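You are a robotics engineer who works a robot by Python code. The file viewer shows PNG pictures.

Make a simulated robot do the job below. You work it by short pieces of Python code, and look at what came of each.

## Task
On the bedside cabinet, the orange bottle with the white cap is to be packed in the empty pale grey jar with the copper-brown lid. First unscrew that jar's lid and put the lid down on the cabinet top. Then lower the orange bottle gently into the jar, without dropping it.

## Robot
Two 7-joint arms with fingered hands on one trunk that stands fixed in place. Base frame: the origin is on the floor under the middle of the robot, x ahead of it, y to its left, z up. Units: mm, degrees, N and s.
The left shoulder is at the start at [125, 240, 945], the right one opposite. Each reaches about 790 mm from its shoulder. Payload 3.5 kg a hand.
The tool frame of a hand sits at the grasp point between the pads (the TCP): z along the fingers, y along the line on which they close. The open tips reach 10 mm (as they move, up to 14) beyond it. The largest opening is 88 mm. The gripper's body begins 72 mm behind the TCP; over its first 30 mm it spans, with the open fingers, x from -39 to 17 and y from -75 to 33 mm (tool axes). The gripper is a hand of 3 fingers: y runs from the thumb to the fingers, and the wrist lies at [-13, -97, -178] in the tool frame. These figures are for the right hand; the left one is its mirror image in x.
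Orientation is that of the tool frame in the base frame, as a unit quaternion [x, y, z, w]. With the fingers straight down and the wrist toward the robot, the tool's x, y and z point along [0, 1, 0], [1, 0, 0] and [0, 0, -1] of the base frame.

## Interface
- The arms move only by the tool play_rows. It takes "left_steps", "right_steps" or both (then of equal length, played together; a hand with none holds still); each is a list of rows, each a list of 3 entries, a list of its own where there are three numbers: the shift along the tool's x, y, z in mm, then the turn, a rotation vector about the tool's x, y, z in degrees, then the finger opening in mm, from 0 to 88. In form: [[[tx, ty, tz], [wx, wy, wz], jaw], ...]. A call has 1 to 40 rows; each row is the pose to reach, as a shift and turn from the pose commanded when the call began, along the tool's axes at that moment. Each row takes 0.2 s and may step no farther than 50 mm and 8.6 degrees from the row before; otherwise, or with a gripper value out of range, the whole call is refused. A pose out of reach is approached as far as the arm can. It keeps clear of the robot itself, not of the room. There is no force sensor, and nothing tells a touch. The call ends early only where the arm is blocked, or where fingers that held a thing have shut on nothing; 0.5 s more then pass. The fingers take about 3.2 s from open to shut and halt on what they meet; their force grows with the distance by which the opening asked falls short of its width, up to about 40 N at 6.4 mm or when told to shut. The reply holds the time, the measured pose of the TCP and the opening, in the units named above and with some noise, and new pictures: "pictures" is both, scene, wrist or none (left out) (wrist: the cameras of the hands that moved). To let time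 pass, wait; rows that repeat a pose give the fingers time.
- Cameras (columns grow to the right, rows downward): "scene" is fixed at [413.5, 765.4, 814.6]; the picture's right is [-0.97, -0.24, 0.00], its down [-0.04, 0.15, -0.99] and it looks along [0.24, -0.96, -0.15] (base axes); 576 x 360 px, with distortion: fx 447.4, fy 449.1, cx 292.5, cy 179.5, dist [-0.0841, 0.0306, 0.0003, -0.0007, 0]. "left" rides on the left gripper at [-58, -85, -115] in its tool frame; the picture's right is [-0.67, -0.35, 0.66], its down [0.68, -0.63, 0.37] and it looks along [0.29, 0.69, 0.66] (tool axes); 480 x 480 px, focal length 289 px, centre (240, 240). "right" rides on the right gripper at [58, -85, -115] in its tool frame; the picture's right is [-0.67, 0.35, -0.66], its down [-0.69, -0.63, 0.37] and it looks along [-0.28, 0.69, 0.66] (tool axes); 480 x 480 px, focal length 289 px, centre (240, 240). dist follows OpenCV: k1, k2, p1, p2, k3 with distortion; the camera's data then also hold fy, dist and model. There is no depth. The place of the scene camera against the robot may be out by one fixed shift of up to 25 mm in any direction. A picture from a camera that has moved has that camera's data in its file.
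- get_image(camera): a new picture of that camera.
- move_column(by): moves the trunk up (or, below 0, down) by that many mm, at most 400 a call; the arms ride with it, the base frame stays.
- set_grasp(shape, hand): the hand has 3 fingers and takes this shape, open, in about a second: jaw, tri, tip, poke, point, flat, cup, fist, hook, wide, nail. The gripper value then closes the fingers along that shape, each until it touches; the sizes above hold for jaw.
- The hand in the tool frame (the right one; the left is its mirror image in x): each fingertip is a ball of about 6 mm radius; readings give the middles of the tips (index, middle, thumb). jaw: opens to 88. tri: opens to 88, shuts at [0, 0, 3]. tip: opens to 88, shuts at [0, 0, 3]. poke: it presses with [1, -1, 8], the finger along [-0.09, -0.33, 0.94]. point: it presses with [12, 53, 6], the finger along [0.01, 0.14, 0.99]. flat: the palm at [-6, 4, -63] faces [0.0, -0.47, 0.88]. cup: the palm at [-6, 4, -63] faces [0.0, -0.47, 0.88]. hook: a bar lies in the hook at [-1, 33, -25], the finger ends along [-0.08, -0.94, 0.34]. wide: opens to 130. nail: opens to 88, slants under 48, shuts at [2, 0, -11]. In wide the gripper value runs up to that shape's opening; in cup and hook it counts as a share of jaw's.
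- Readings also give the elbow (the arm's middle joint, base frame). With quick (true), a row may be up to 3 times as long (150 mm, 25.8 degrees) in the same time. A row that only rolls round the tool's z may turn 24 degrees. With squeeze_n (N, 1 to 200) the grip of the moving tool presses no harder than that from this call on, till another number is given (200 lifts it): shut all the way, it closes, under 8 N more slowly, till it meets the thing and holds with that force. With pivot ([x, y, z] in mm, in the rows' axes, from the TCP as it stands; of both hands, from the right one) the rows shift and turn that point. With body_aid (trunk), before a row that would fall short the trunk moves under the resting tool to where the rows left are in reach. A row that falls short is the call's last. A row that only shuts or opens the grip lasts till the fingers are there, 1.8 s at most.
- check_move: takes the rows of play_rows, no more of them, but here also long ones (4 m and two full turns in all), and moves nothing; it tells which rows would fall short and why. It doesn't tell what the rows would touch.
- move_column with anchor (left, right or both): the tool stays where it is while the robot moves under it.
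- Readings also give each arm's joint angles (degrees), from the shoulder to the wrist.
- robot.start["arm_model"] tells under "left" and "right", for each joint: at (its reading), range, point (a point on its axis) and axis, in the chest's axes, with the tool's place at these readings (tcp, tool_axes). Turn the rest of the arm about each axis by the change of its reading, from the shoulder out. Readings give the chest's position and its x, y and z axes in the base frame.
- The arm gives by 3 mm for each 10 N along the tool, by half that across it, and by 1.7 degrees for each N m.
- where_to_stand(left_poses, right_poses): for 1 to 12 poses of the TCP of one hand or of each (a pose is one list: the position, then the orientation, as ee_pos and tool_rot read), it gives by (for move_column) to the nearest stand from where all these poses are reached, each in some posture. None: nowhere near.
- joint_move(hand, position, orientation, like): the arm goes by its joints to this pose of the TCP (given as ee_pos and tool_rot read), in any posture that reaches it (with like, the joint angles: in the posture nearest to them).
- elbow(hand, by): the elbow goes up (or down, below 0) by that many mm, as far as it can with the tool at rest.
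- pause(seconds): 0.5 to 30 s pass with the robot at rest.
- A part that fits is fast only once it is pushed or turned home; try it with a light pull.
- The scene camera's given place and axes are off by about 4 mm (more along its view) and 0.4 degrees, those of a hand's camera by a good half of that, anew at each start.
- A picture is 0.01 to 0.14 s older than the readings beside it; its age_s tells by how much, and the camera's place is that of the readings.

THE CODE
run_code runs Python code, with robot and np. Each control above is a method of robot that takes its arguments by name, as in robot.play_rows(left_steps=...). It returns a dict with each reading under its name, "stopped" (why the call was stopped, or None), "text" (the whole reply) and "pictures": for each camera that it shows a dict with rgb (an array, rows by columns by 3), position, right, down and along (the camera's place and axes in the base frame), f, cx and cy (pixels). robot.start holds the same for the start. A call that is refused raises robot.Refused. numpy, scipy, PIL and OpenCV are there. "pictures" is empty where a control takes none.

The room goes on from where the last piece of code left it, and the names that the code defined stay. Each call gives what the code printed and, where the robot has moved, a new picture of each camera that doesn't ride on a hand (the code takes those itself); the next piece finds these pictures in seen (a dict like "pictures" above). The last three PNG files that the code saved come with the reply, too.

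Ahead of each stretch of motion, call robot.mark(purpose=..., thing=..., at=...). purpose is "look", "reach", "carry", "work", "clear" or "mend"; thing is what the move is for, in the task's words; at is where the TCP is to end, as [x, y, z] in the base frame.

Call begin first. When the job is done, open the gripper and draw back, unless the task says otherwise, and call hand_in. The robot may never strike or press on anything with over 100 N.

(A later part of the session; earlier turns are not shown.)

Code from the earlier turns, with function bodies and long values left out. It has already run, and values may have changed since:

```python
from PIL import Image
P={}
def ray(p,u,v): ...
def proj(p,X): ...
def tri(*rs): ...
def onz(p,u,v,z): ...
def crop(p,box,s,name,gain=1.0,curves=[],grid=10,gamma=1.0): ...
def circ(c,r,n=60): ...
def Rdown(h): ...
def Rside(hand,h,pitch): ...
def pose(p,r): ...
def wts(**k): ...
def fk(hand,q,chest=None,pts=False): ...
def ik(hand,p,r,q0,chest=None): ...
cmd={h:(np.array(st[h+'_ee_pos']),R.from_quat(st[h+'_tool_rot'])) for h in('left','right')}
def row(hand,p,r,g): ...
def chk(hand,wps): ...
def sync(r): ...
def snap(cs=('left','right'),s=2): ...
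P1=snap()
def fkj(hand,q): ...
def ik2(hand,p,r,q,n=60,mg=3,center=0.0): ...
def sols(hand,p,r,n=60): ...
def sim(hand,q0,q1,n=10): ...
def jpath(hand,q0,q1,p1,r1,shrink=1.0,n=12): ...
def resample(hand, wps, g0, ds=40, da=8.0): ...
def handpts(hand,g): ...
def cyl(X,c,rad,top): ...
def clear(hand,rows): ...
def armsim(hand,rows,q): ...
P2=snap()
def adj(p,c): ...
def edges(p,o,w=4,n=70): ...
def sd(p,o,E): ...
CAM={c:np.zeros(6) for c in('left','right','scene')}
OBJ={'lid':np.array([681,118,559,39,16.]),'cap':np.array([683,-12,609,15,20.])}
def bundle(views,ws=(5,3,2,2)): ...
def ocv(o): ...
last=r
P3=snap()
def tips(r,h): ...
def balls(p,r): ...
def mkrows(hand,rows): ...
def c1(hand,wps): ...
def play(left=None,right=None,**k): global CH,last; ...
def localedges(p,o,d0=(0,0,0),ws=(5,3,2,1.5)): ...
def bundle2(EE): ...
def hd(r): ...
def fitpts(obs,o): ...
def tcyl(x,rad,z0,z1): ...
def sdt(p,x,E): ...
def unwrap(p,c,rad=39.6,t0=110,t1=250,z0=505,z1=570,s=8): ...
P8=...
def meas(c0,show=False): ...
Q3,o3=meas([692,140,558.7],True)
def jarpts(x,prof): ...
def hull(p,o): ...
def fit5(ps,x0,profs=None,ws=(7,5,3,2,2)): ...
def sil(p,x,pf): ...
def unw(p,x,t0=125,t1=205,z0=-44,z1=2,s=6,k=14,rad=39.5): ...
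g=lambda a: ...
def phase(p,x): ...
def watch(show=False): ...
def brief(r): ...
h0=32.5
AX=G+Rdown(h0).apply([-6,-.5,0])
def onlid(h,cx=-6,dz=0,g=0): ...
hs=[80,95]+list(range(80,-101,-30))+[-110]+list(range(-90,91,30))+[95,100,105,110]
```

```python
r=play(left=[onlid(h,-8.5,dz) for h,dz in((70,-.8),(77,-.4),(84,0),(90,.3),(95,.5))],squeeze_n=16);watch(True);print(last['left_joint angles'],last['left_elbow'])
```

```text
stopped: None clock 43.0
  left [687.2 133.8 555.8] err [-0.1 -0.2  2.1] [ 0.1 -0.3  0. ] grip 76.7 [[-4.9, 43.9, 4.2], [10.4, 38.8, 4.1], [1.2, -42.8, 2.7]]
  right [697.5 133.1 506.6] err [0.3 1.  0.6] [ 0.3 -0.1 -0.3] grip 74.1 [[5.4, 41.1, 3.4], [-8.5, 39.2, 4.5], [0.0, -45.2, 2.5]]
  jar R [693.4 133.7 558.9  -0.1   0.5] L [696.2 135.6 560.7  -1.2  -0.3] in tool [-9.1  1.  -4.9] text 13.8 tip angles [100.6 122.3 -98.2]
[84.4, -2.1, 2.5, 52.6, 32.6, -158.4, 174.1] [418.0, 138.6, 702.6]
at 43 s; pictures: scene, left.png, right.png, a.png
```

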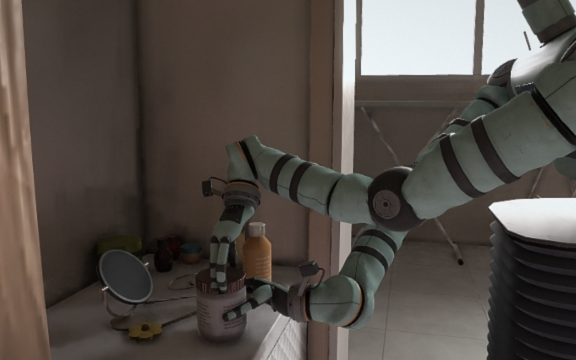

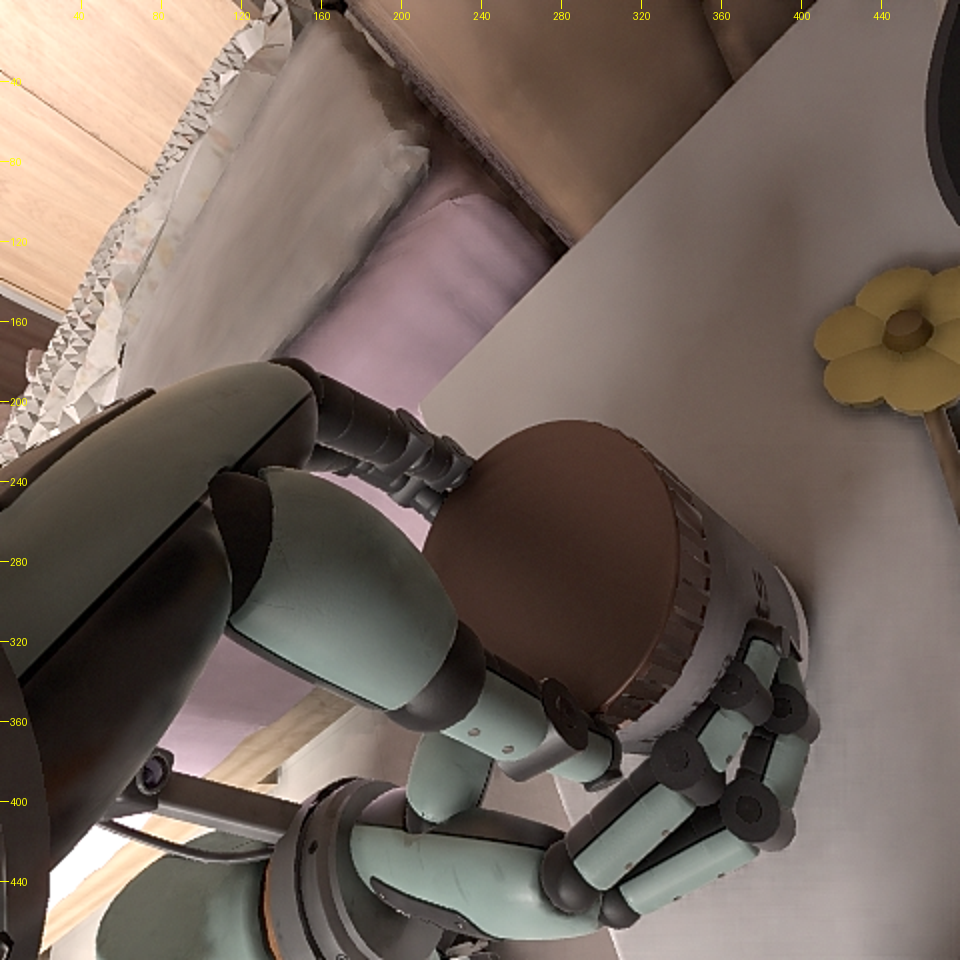

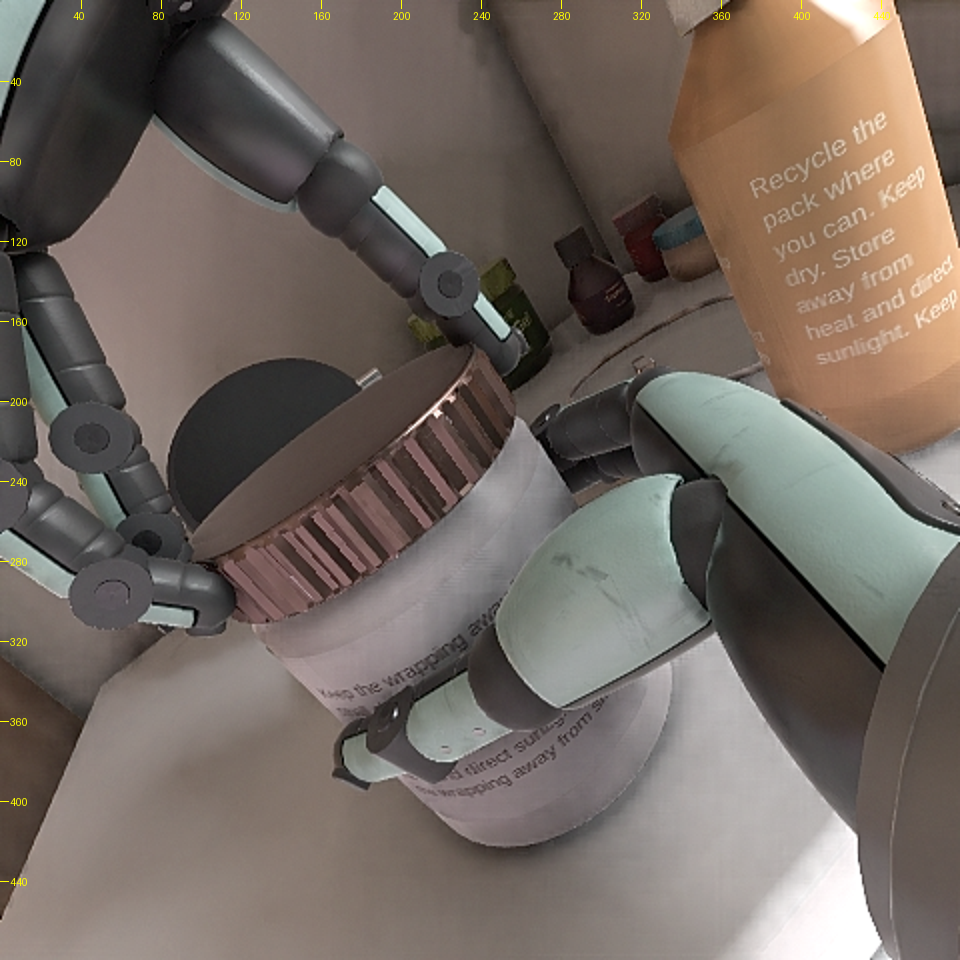

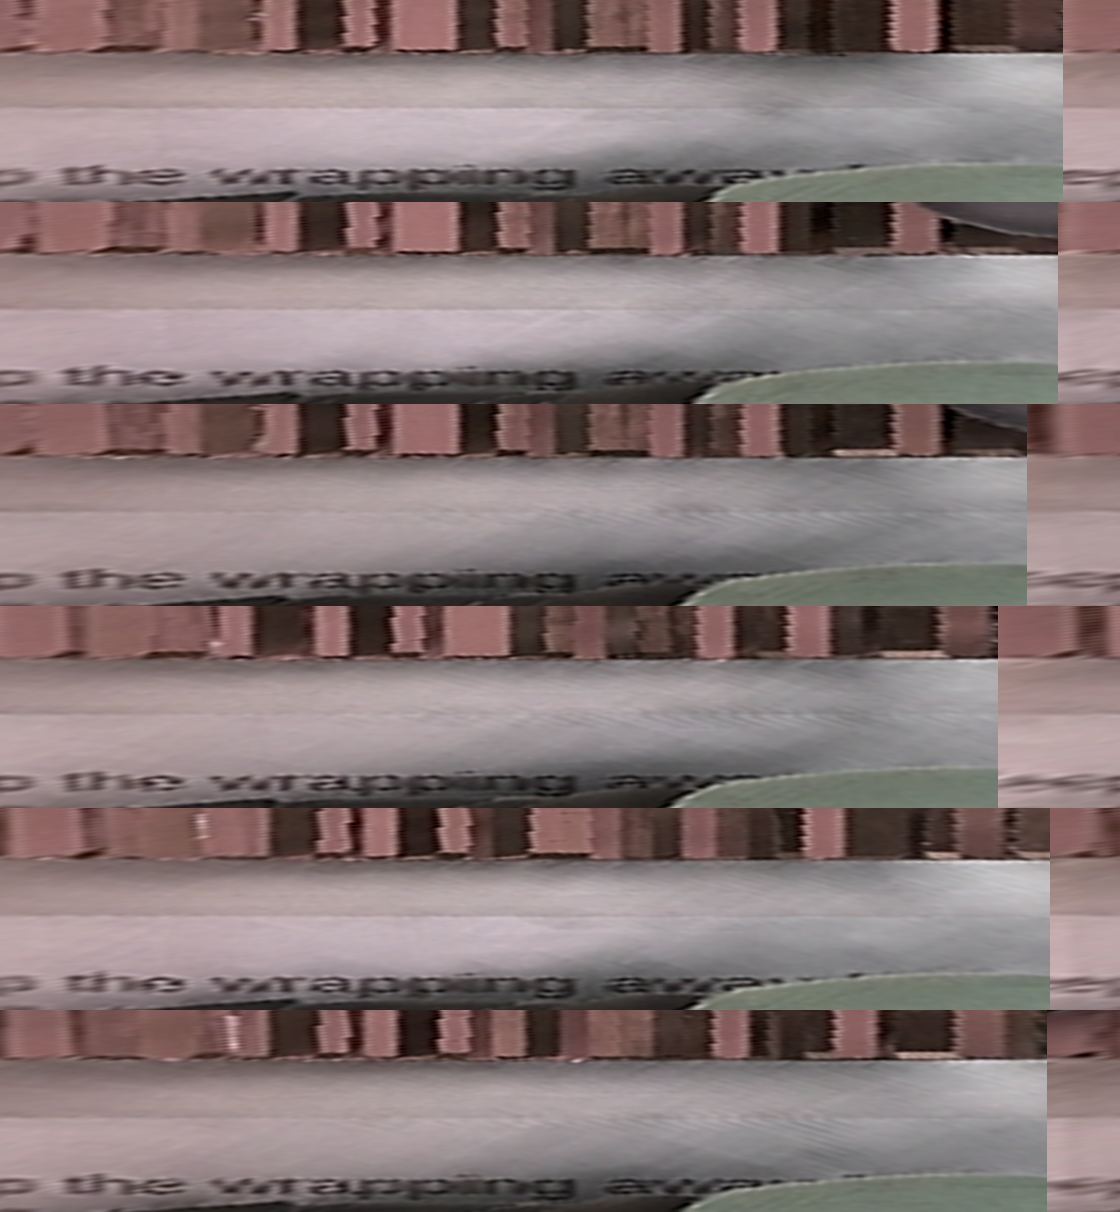

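```python
AX=np.array([695.6,134.0,553.2])
back=[onlid(95,-8.5,.5,86),onlid(92,-5,1,97),onlid(85,-1,2,102)]+[onlid(h,0,2,102) for h in(77,63,45,25,5,-15,-35,-55,-75,-93,-106)]+[onlid(-113,0,1,94),onlid(-116,0,.3,90)]
fw=[onlid(h,0,1) for h in range(-100,96,15)]
t=c1('left',back+fw);print(t)
if t.startswith('every'):
    robot.mark(purpose='work',thing='copper-brown lid',at=AX.tolist())
    r=play(left=back);watch(True);print(last['left_joint angles'],last['left_elbow'])
```

```text
every row is in reach
stopped: None clock 47.9
  left [695.4 133.9 554.8] err [0.  0.3 1.3] [ 0.1 -0.1  0.1] grip 81.0 [[-5.0, 47.8, 2.8], [9.5, 51.9, 2.7], [0.5, -48.0, 1.3]]
  right [697.7 133.2 506.6] err [0.5 1.1 0.6] [ 0.4 -0.1 -0.5] grip 74.1 [[4.6, 40.2, 3.2], [-8.5, 39.2, 4.5], [0.0, -45.2, 2.5]]
  jar R [694.4 133.2 558.    0.1   0.4] L [693.5 135.2 560.9   0.9   0.2] in tool [-2.3 -0.3 -6.1] text 13.6 tip angles [-119.1 -103.2   60.8]
[93.3, 29.9, -35.5, 34.4, 124.8, -114.0, -61.8] [466.4, 268.6, 767.0]
at 48 s; pictures: scene, left.png, right.png, a.png
```

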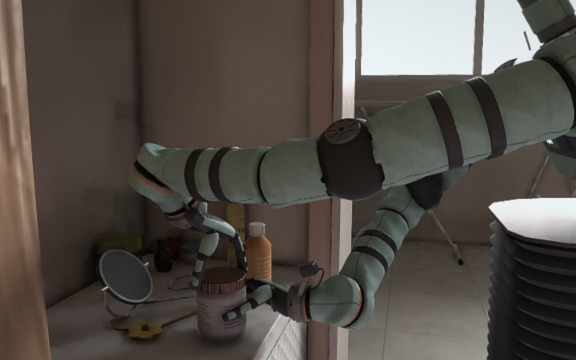

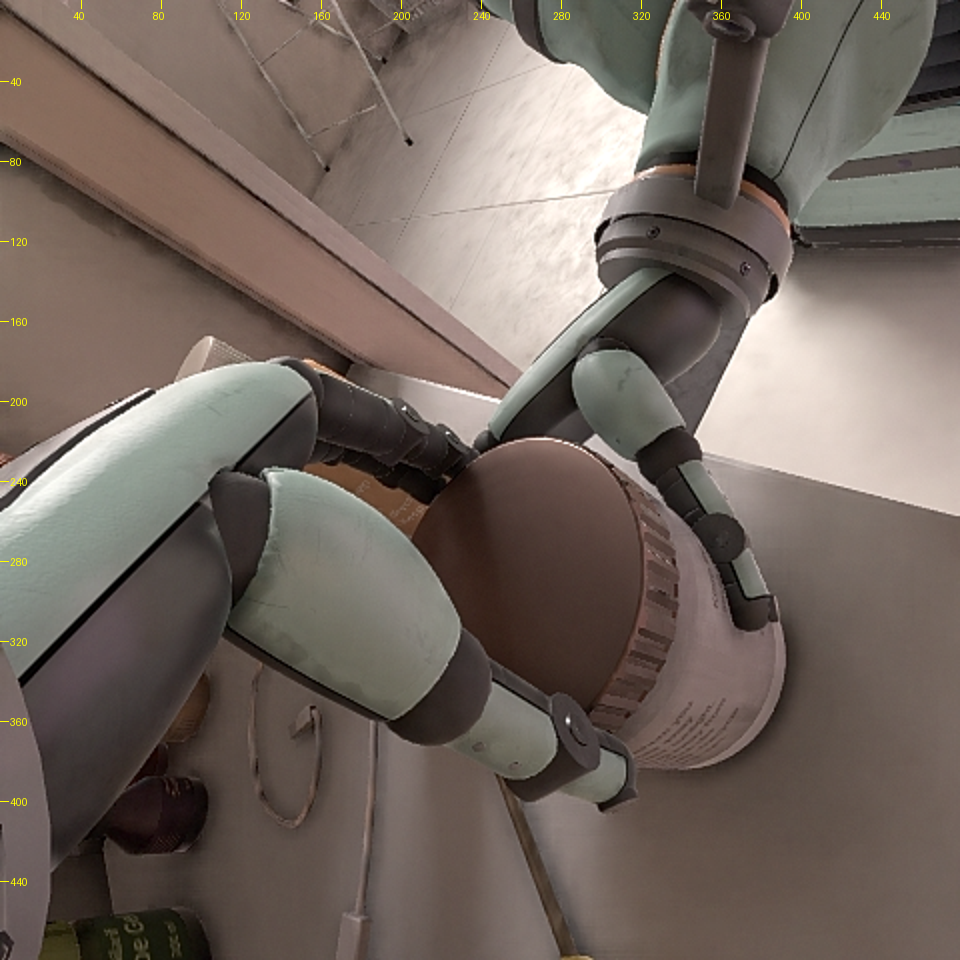

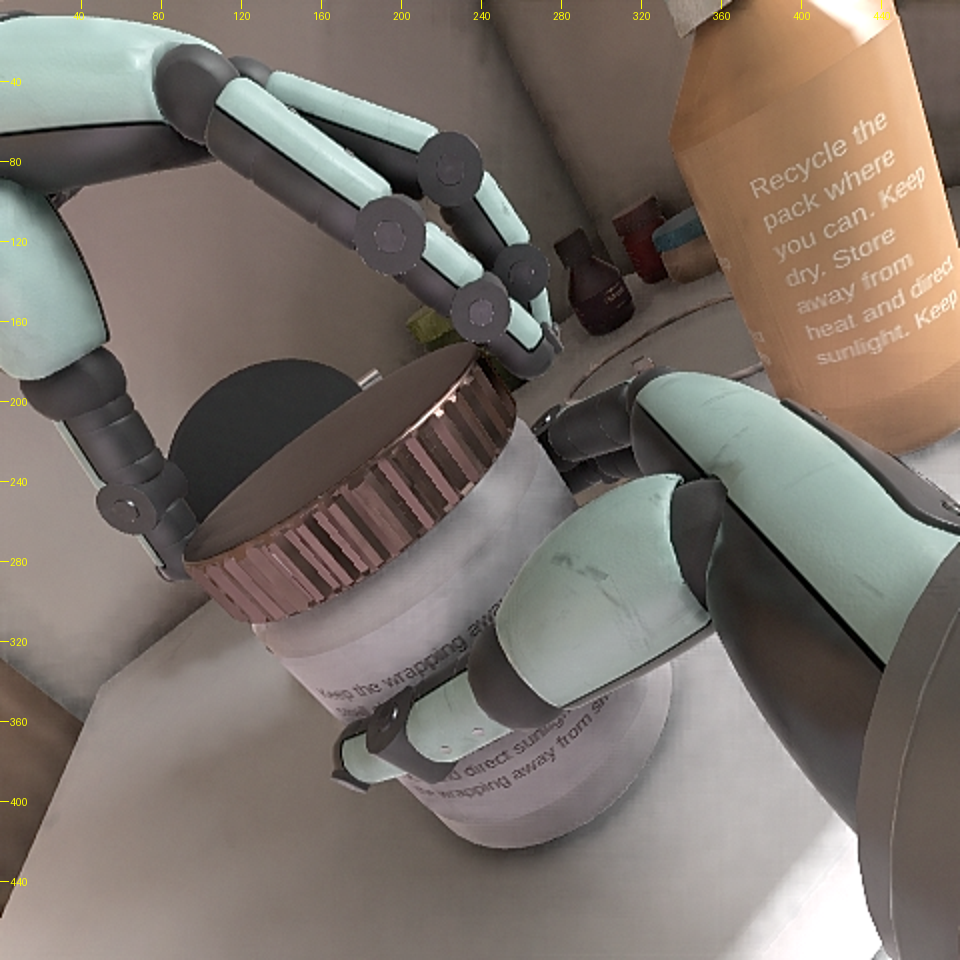

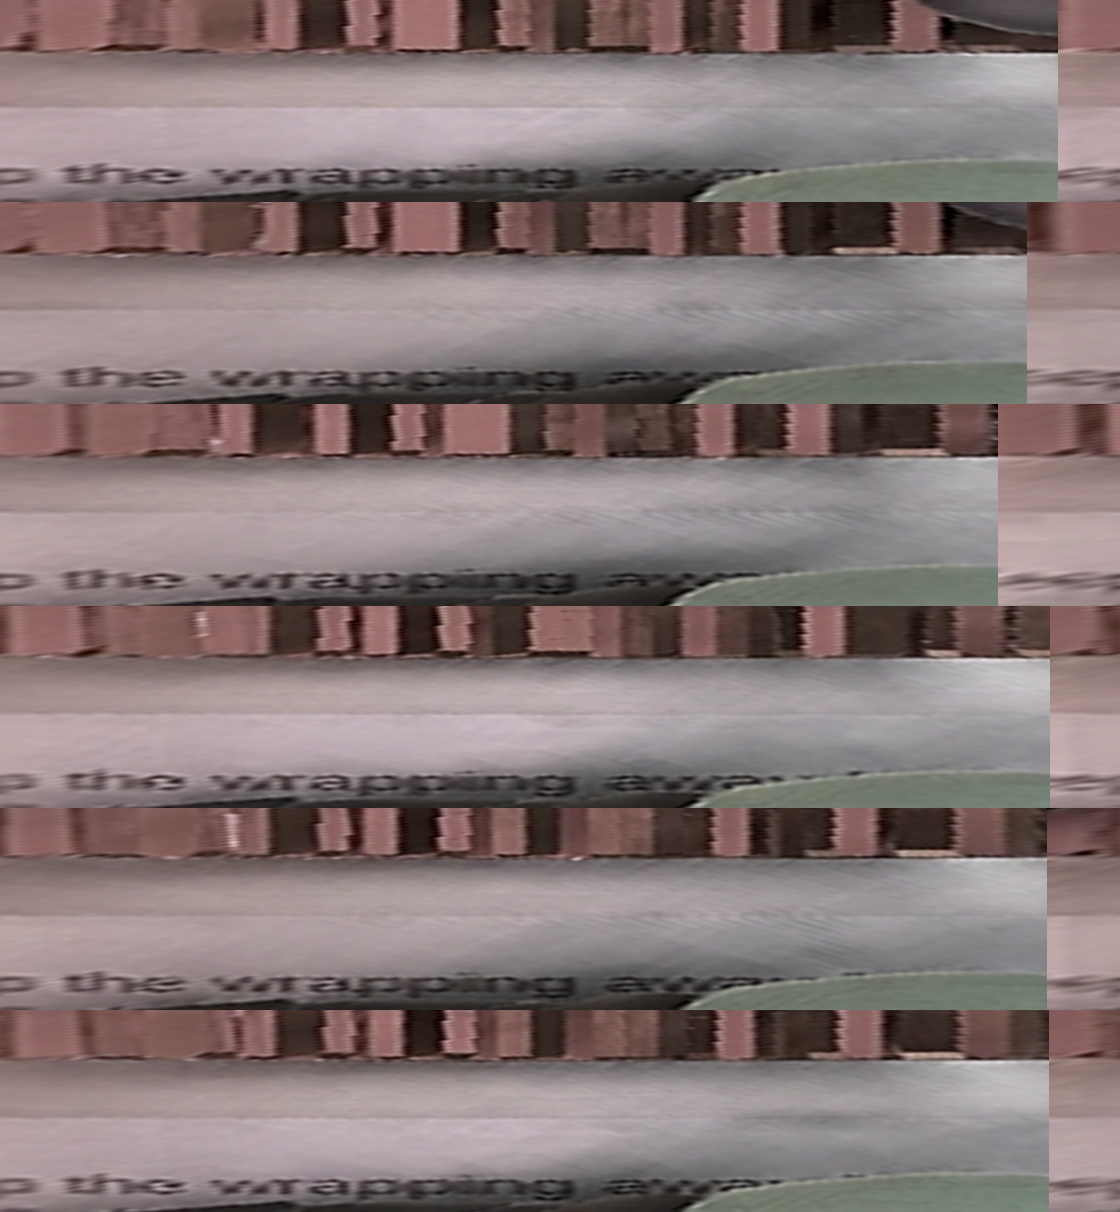

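```python
AX=np.array([695.0,134.3,553.3])
hs=[-112,-104,-92,-78,-63,-48,-33,-18,-3,12,27,42,56,68,78,86,92,97]
rows=[onlid(-116,.5,0,86),onlid(-116,.5,0,0)]+[onlid(h,.5,.5+(h+116)/213*3) for h in hs]
r=play(left=rows,squeeze_n=16);Q5=watch(True);print(last['left_joint angles'],last['left_elbow'])
```

```text
stopped: None clock 53.3
  left [694.8 133.9 556.6] err [-0.6 -1.  -0.2] [ 0.1  0.1 -0. ] grip 74.3 [[-5.2, 42.3, 2.7], [9.0, 42.9, 2.7], [-0.4, -43.4, 2.2]]
  right [697.5 133.3 506.6] err [0.3 1.2 0.6] [ 0.6  0.  -0.2] grip 74.3 [[5.6, 39.5, 4.4], [-9.9, 38.4, 3.5], [0.4, -46.5, 2.0]]
  jar R [689.4 132.3 563.4   0.5  -0. ] L [697.  136.  564.7  -1.6  -0.8] in tool [-2.4  1.8 -8.1] text 12.5 tip angles [ 93.1 112.6 -85.6]
[87.9, -2.2, 5.7, 46.8, 27.8, -154.0, 172.1] [425.5, 133.3, 715.1]
at 53 s; pictures: scene, left.png, right.png, a.png
```

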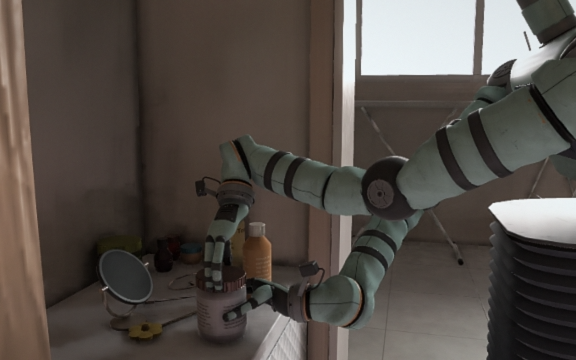

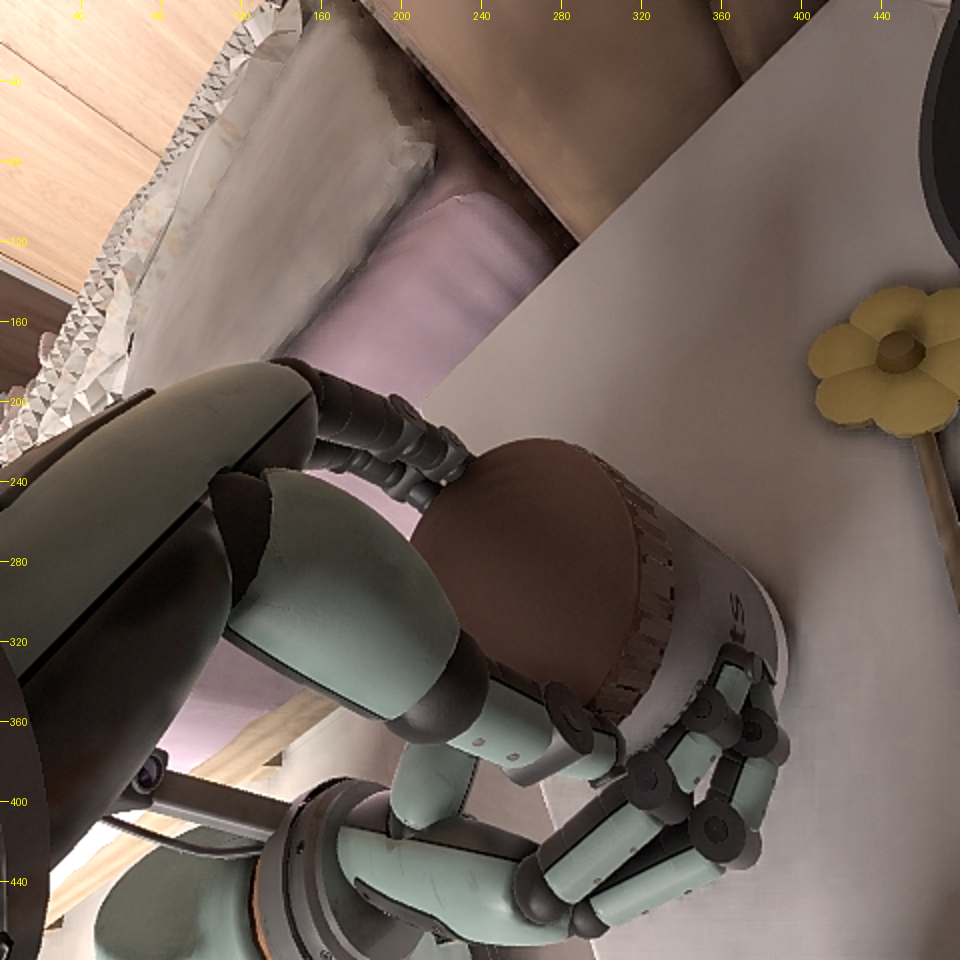

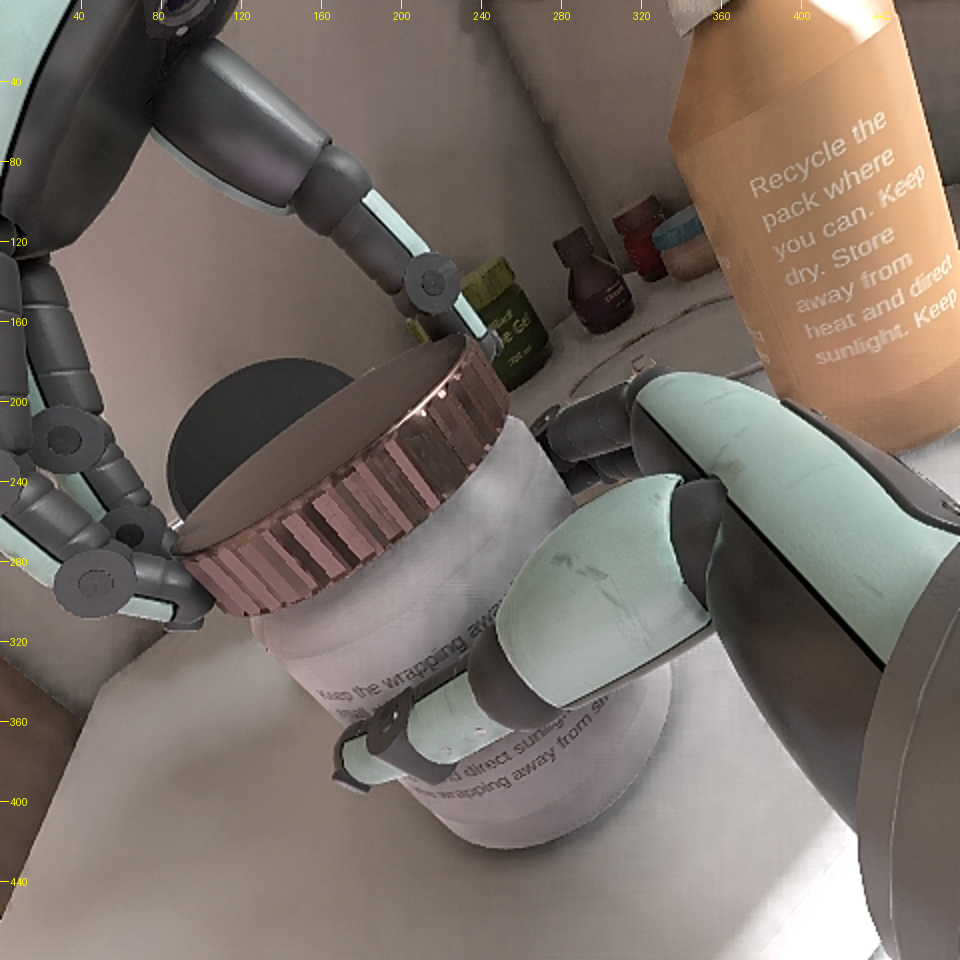

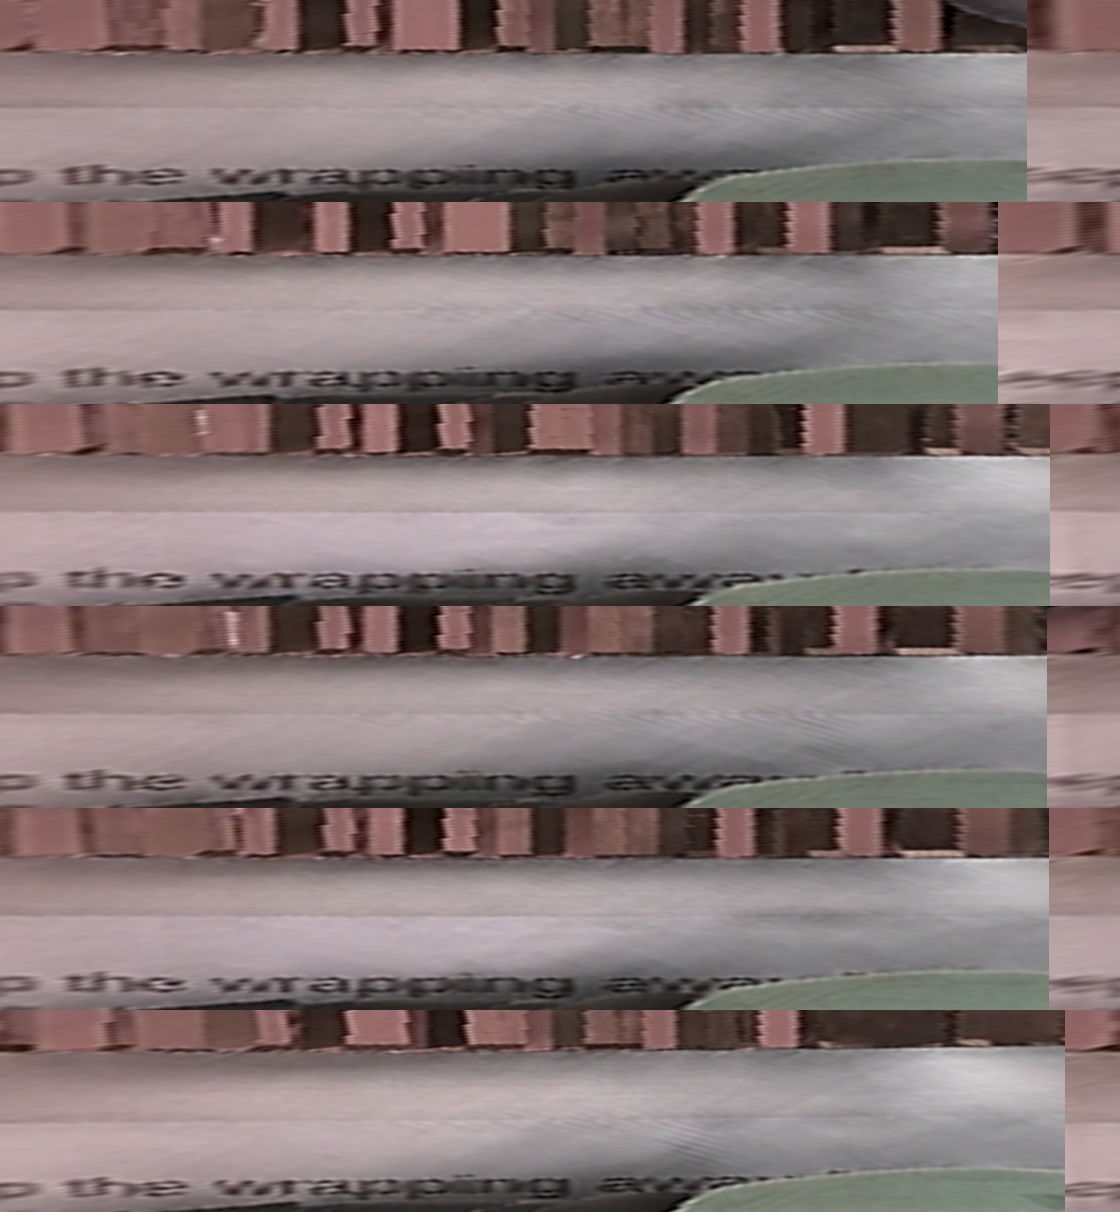

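```python
def rise(Q):
    a=unw(adj(Q['right'],CAM['right']),np.array([693.4,133.6,558.9,0,.4]),z1=14,z0=-44,s=6,k=6,t0=135,t1=205);return np.clip(a*1.4,0,255).astype(np.uint8)
r=play(left=[onlid(100,.5,5.2),onlid(102,.5,7)])
Q6=snap();Image.fromarray(np.hstack([rise(Q5),rise(Q6)])).save('a.png')
```

```text
stopped: None clock 54.2
  left [693.6 134.6 560.2] err [-1.8 -0.3 -0.1] [ 0.  -0.1 -0.3] grip 74.3 [[-5.2, 42.3, 2.7], [9.0, 42.9, 2.7], [-0.4, -43.4, 2.2]]
  right [697.5 133.3 506.6] err [0.3 1.2 0.6] [ 0.5 -0.  -0.3] grip 74.3 [[5.0, 39.7, 4.3], [-9.9, 38.4, 3.5], [0.4, -46.5, 2.0]]
at 54 s; pictures: scene, left.png, right.png, a.png
```

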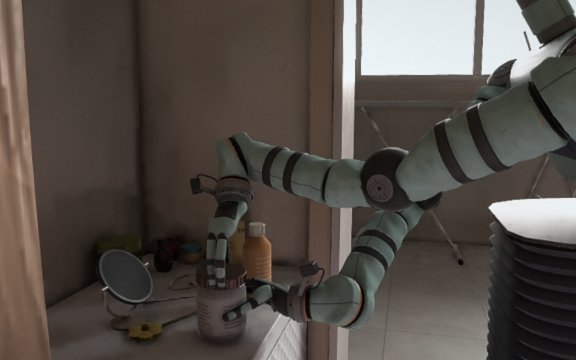

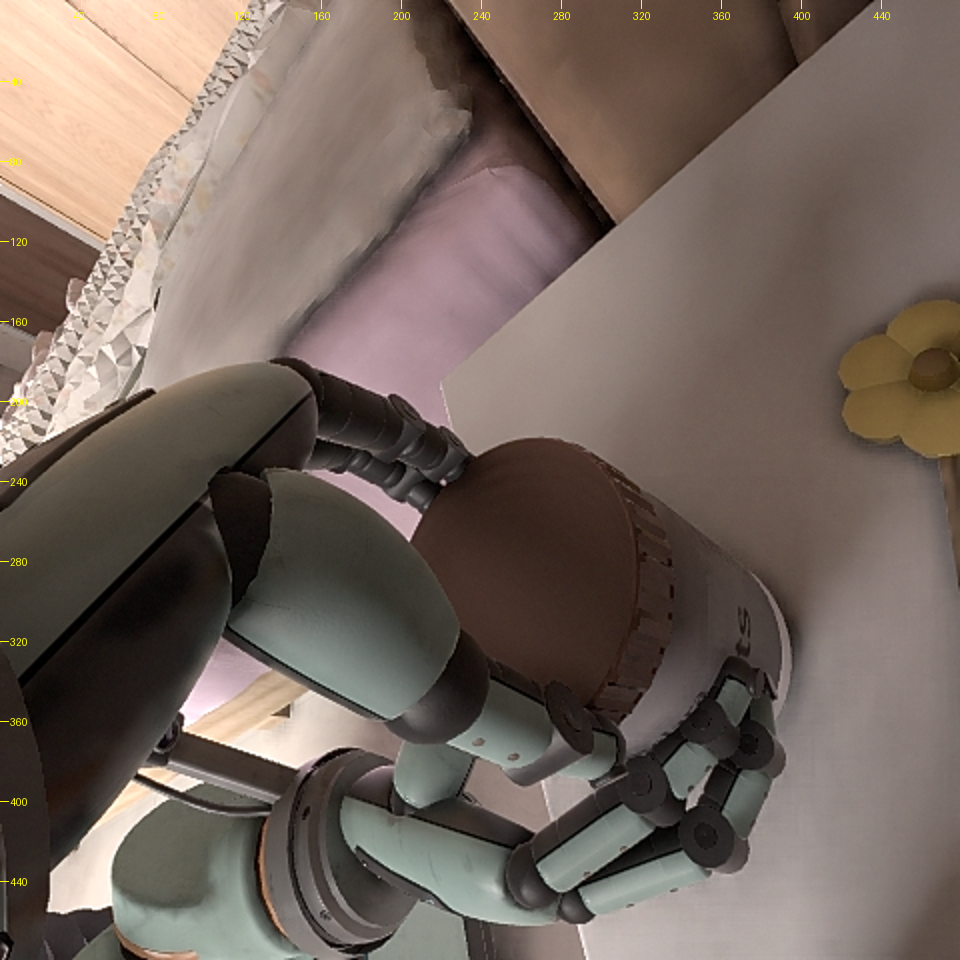

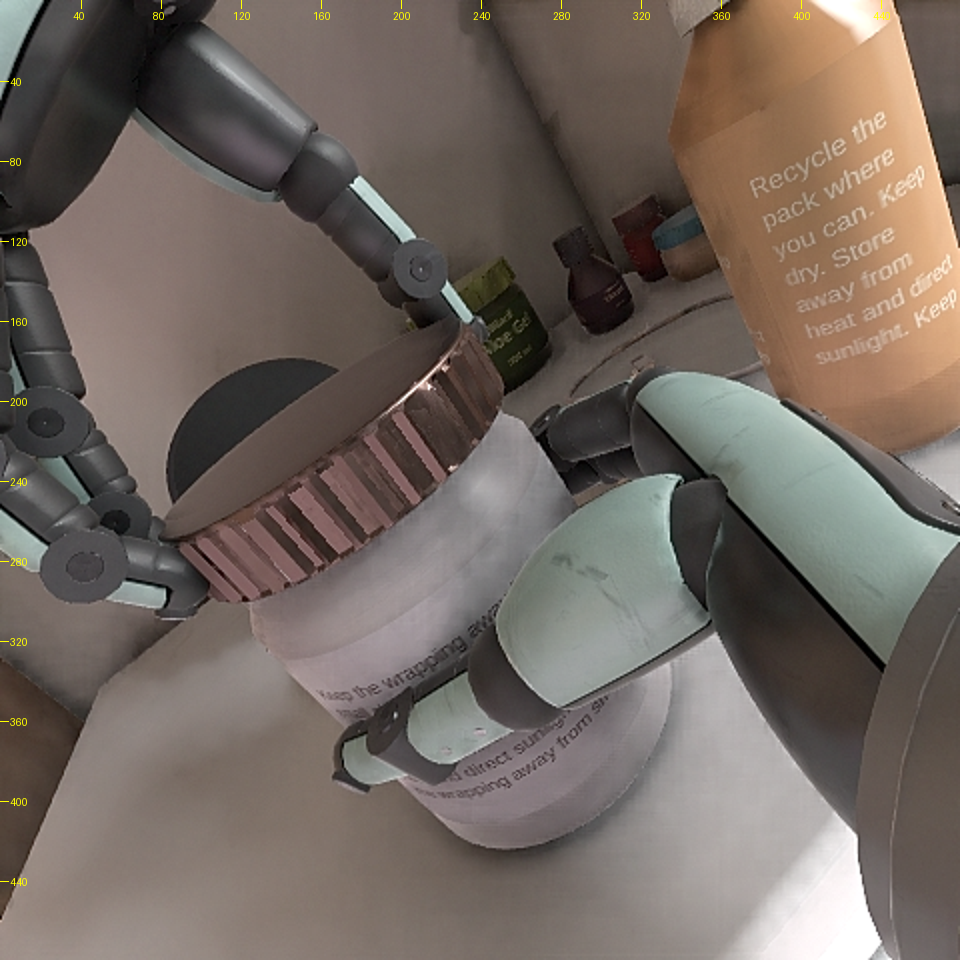

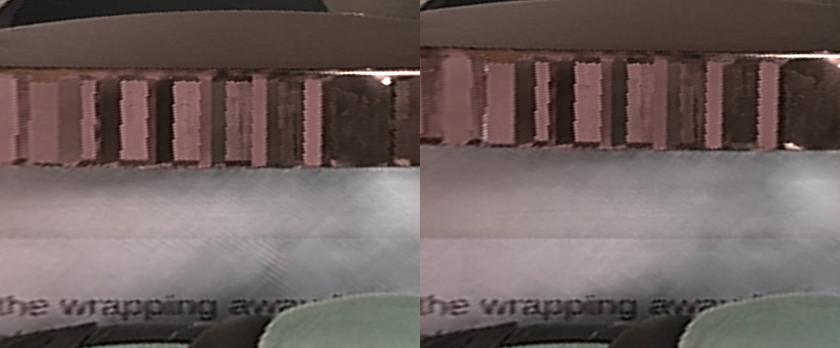

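```python
ims=[]
for p,(u,v) in((P['left'],(321,310)),(P1['left'],(306,304)),(Q6['left'],(220,192))):
    crop(p,(u-20,v-20,u+20,v+20),10,'t.png',1.2,grid=10,gamma=.9);ims.append(np.array(Image.open('t.png')))
Image.fromarray(np.hstack(ims)).save('a.png')
A=lambda Q,c:adj(Q[c],CAM[c])
print('plug',tri(ray(A(P8,'left'),310,134),ray(A(P3,'left'),218.5,441),ray(A(P1,'right'),137.5,148)))
print('flower',tri(ray(A(Q3,'left'),276,203),ray(A(Q6,'left'),466,182),ray(A(P1,'right'),70,110)))
cv=[circ([683.8,119,z],r_,90) for r_,z in((35.5,459),(38.5,461),(39.6,465))]
crop(A(P2,'right'),(120,280,240,400),8,'b.png',1.2,cv,gamma=.9)
```

```text
plug (array([873.8,  62.4, 465.4]), [0.7, 0.2, 0.6])
flower (array([814. , 175. , 473.8]), [1.1, 1.8, 0.7])
at 54 s; pictures: t.png, a.png, b.png
```

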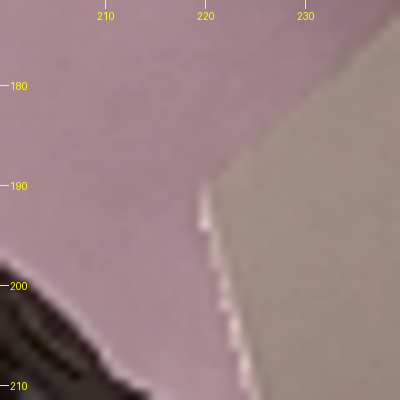

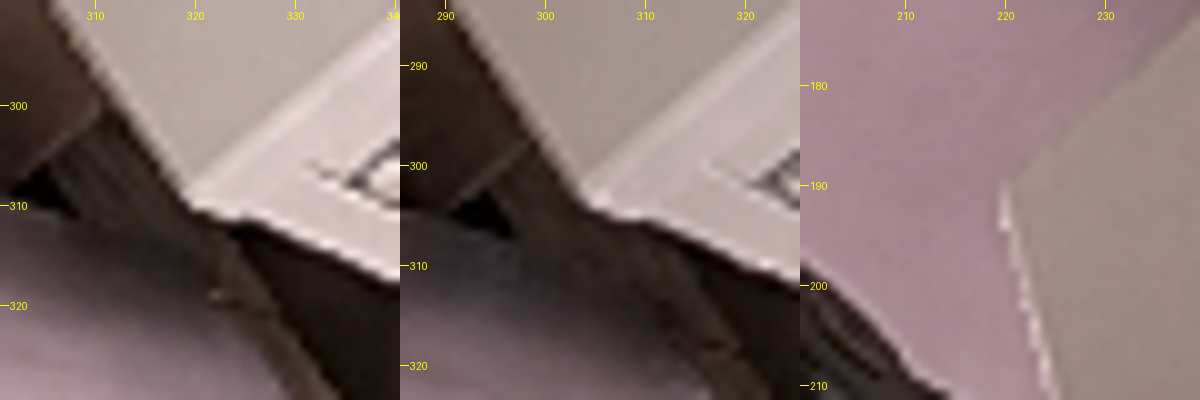

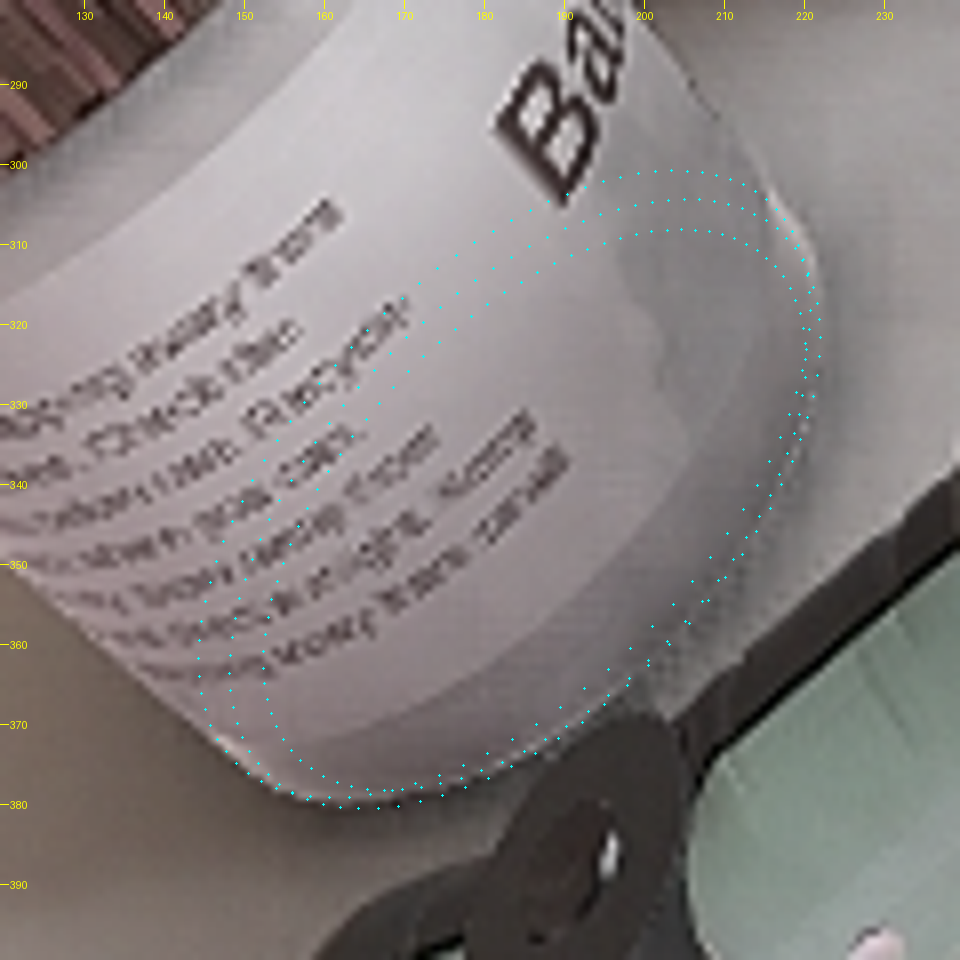

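```python
print('corner',tri(ray(A(P,'left'),319.3,309),ray(A(P1,'left'),303.7,303),ray(A(Q6,'left'),219.7,189.7)))
from scipy.interpolate import PchipInterpolator
def spline(keys,n=None):
    t=np.array([k[0] for k in keys],float);V=np.array([list(k[1])+[k[2],k[3]] for k in keys],float);f=PchipInterpolator(t,V)
    return [(v[:3],Rdown(v[3]),float(max(v[4],0))) for v in f(np.arange(1,t[-1]+.5))]
p0=cmd['left'][0];LP=np.array([703,278.])
rows=spline([(0,p0,102,0),(1,p0+[0,0,6],101,0),(3,p0+[0,0,24],94,0),(6,[697,170,596],71,0),(9,[700,235,583],47,0),(12,[702,273,540],23,0),(15,[*LP,490],1,0),(17,[*LP,476],-4,0),(18,[*LP,473],-4,0)])
t=c1('left',rows);print(t)
if t.startswith('every'):
    robot.mark(purpose='carry',thing='copper-brown lid',at=[*LP,471])
    r=play(left=rows);Q7=snap()
    e,o=localedges(A(Q7,'left'),np.r_[last['left_ee_pos']+np.array([0,0,5]),OBJ['lid'][3:]]);print(o.round(1))
```

```text
corner (array([621.5, 361.5, 459.3]), [1.4, 1.7, 0.3])
every row is in reach
stopped: None clock 58.3
  left [703.7 277.3 474.8] err [ 0.7 -0.7  1.8] [ 0.2 -0.2  0.1] grip 74.3 [[-5.2, 42.3, 2.7], [9.0, 42.9, 2.7], [-0.4, -43.4, 2.2]]
  right [697.7 133.3 506.5] err [0.5 1.2 0.5] [ 0.4 -0.  -0.2] grip 74.3 [[5.0, 39.7, 4.3], [-9.9, 38.4, 3.5], [0.4, -46.5, 2.0]]
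[704.  278.1 480.3  39.6  16.7]
at 58 s; pictures: scene, left.png, right.png
```

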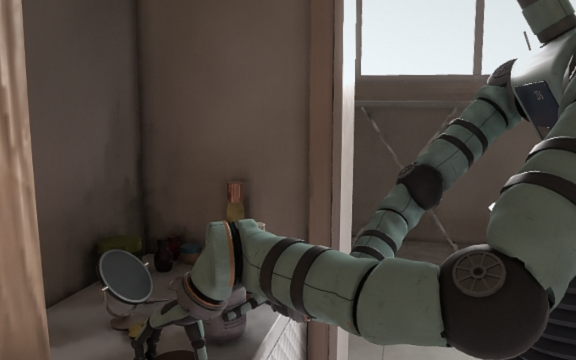

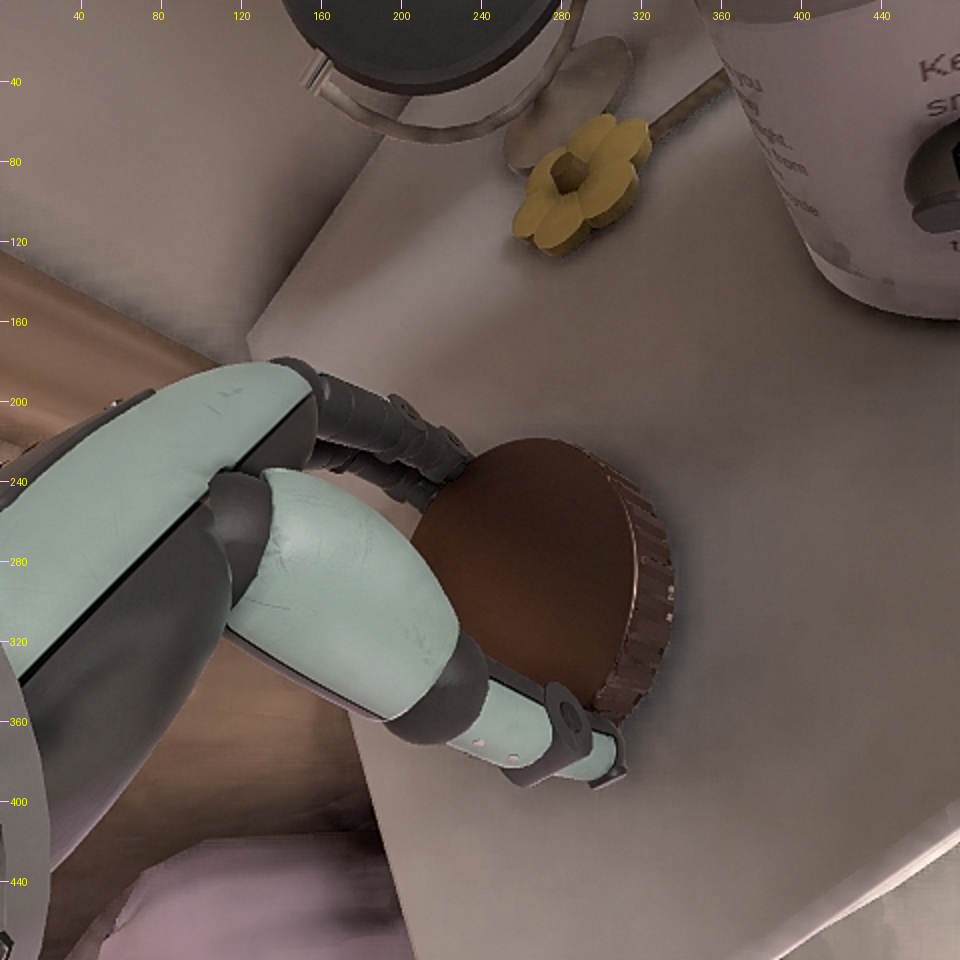

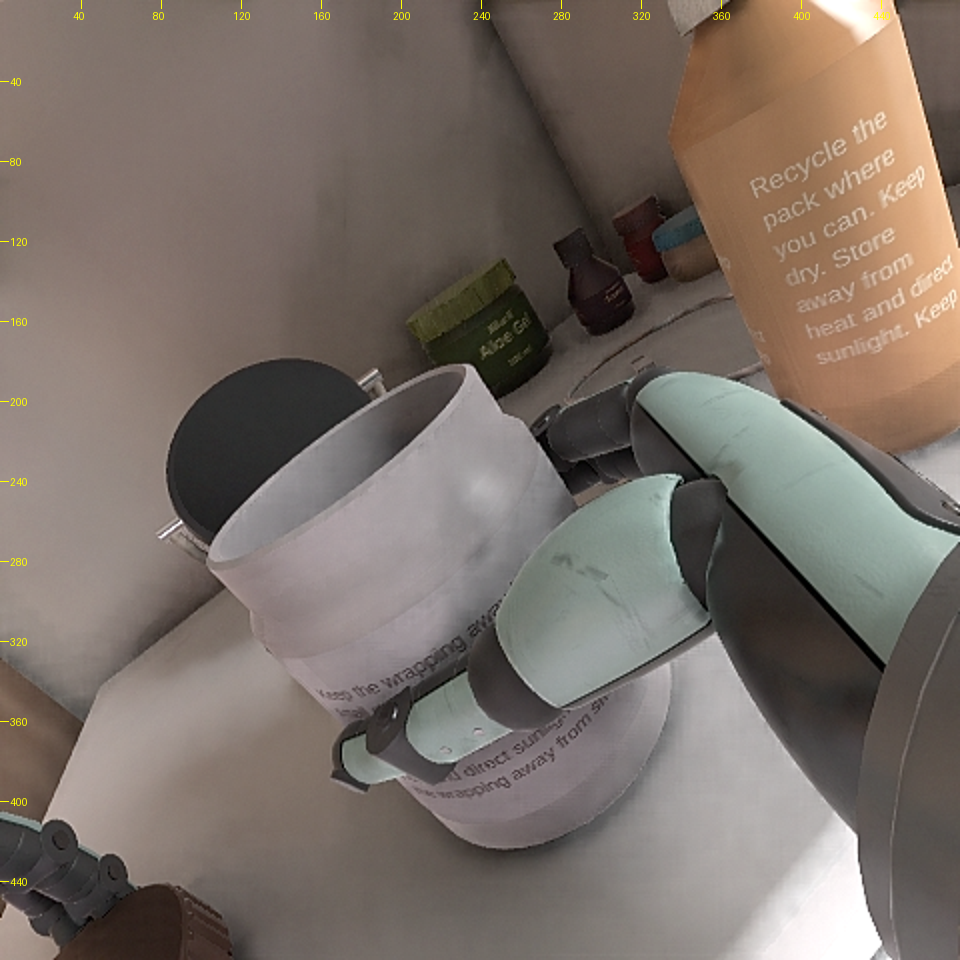

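```python
r=play(left=[(np.r_[LP,470.3],Rdown(-4),0),(np.r_[LP,468.2],Rdown(-4),0)])
B=np.array([683.4,-10.8]);hb=-18;BG=np.r_[B,599]-Rdown(hb).apply([1.3,-.5,0])
p0=cmd['left'][0]
rows=spline([(0,p0,-4,80),(1,p0,-4,84),(2,p0,-4,92),(3,p0+[0,0,5],-4,96),(5,p0+[0,-2,50],-5,96),(8,[700,235,625],-9,80),(11,[692,115,668],-14,64),(14,[*(BG[:2]+[1,14]),655],-17.5,54),(16,BG+[0,0,32],hb,52)])
rest=[(BG,Rdown(hb)),(BG+[0,0,120],Rdown(hb)),([694,134,720],Rdown(hb)),([694,134,602],Rdown(hb))]
print(c1('left',rows+rest));print([round(np.linalg.norm(a[0]-b[0])) for a,b in zip(rows,rows[1:])],last['left_elbow'])
J=np.array([694,134,553.]);clear('left',rows)
```

```text
stopped: None clock 58.9
  left [703.  278.4 469.8] err [0.  0.4 1.6] [ 0.2 -0.2  0.1] grip 74.2 [[-5.2, 42.3, 2.7], [9.0, 42.9, 2.7], [-0.4, -43.4, 2.2]]
  right [697.7 133.2 506.6] err [0.5 1.1 0.6] [ 0.4 -0.  -0.2] grip 74.3 [[5.0, 39.7, 4.3], [-9.9, 38.4, 3.5], [0.4, -46.5, 2.0]]
every row is in reach
[0, 5, 18, 27, 36, 43, 36, 38, 48, 44, 44, 44, 27, 14, 15] [335.7, 403.5, 671.9]
[703. 278. 468.] 84 jar 60 bot 194 table 0 frame 381
[703. 278. 468.] 92 jar 60 bot 194 table 0 frame 381
[703. 278. 473.] 96 jar 61 bot 194 table 4 frame 381
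[703. 277. 491.] 96 jar 68 bot 194 table 21 frame 381
[703. 276. 518.] 96 jar 85 bot 195 table 49 frame 380
[703. 269. 553.] 93 jar 90 bot 197 table 84 frame 375
[701. 254. 594.] 87 jar 81 bot 201 table 125 frame 362
[700. 235. 625.] 80 jar 82 bot 203 table 156 frame 346
[698. 203. 645.] 74 jar 83 bot 177 table 176 frame 317
[695. 159. 661.] 69 jar 93 bot 138 table 192 frame 275
[692. 115. 668.] 64 jar 100 bot 102 table 199 frame 234
[689.  71. 666.] 60 jar 101 bot 68 table 197 frame 192
[686.  28. 661.] 56 jar 112 bot 45 table 192 frame 151
[684.   2. 655.] 54 jar 122 bot 37 table 186 frame 127
[684.  -8. 645.] 53 jar 122 bot 27 table 176 frame 117
[683. -12. 631.] 52 jar 116 bot 13 table 161 frame 113
at 59 s; pictures: scene
```

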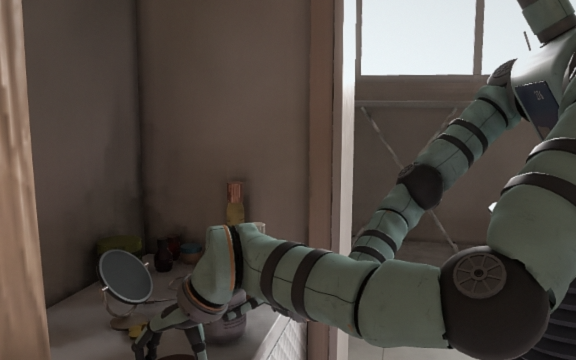

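```python
r=play(left=[(np.r_[LP,466.2],Rdown(-4),0)]);Q8=snap()
```

```text
stopped: None clock 59.2
  left [703.1 278.2 469.4] err [0.1 0.2 3.2] [ 0.2 -0.3  0.1] grip 73.7 [[-5.2, 42.3, 2.7], [9.1, 41.6, 3.2], [-0.4, -43.4, 2.2]]
  right [697.6 133.2 506.6] err [0.4 1.1 0.6] [ 0.4 -0.  -0.2] grip 74.3 [[5.0, 39.7, 4.3], [-9.9, 38.4, 3.5], [0.4, -46.5, 2.0]]
at 59 s; pictures: scene, left.png, right.png
```

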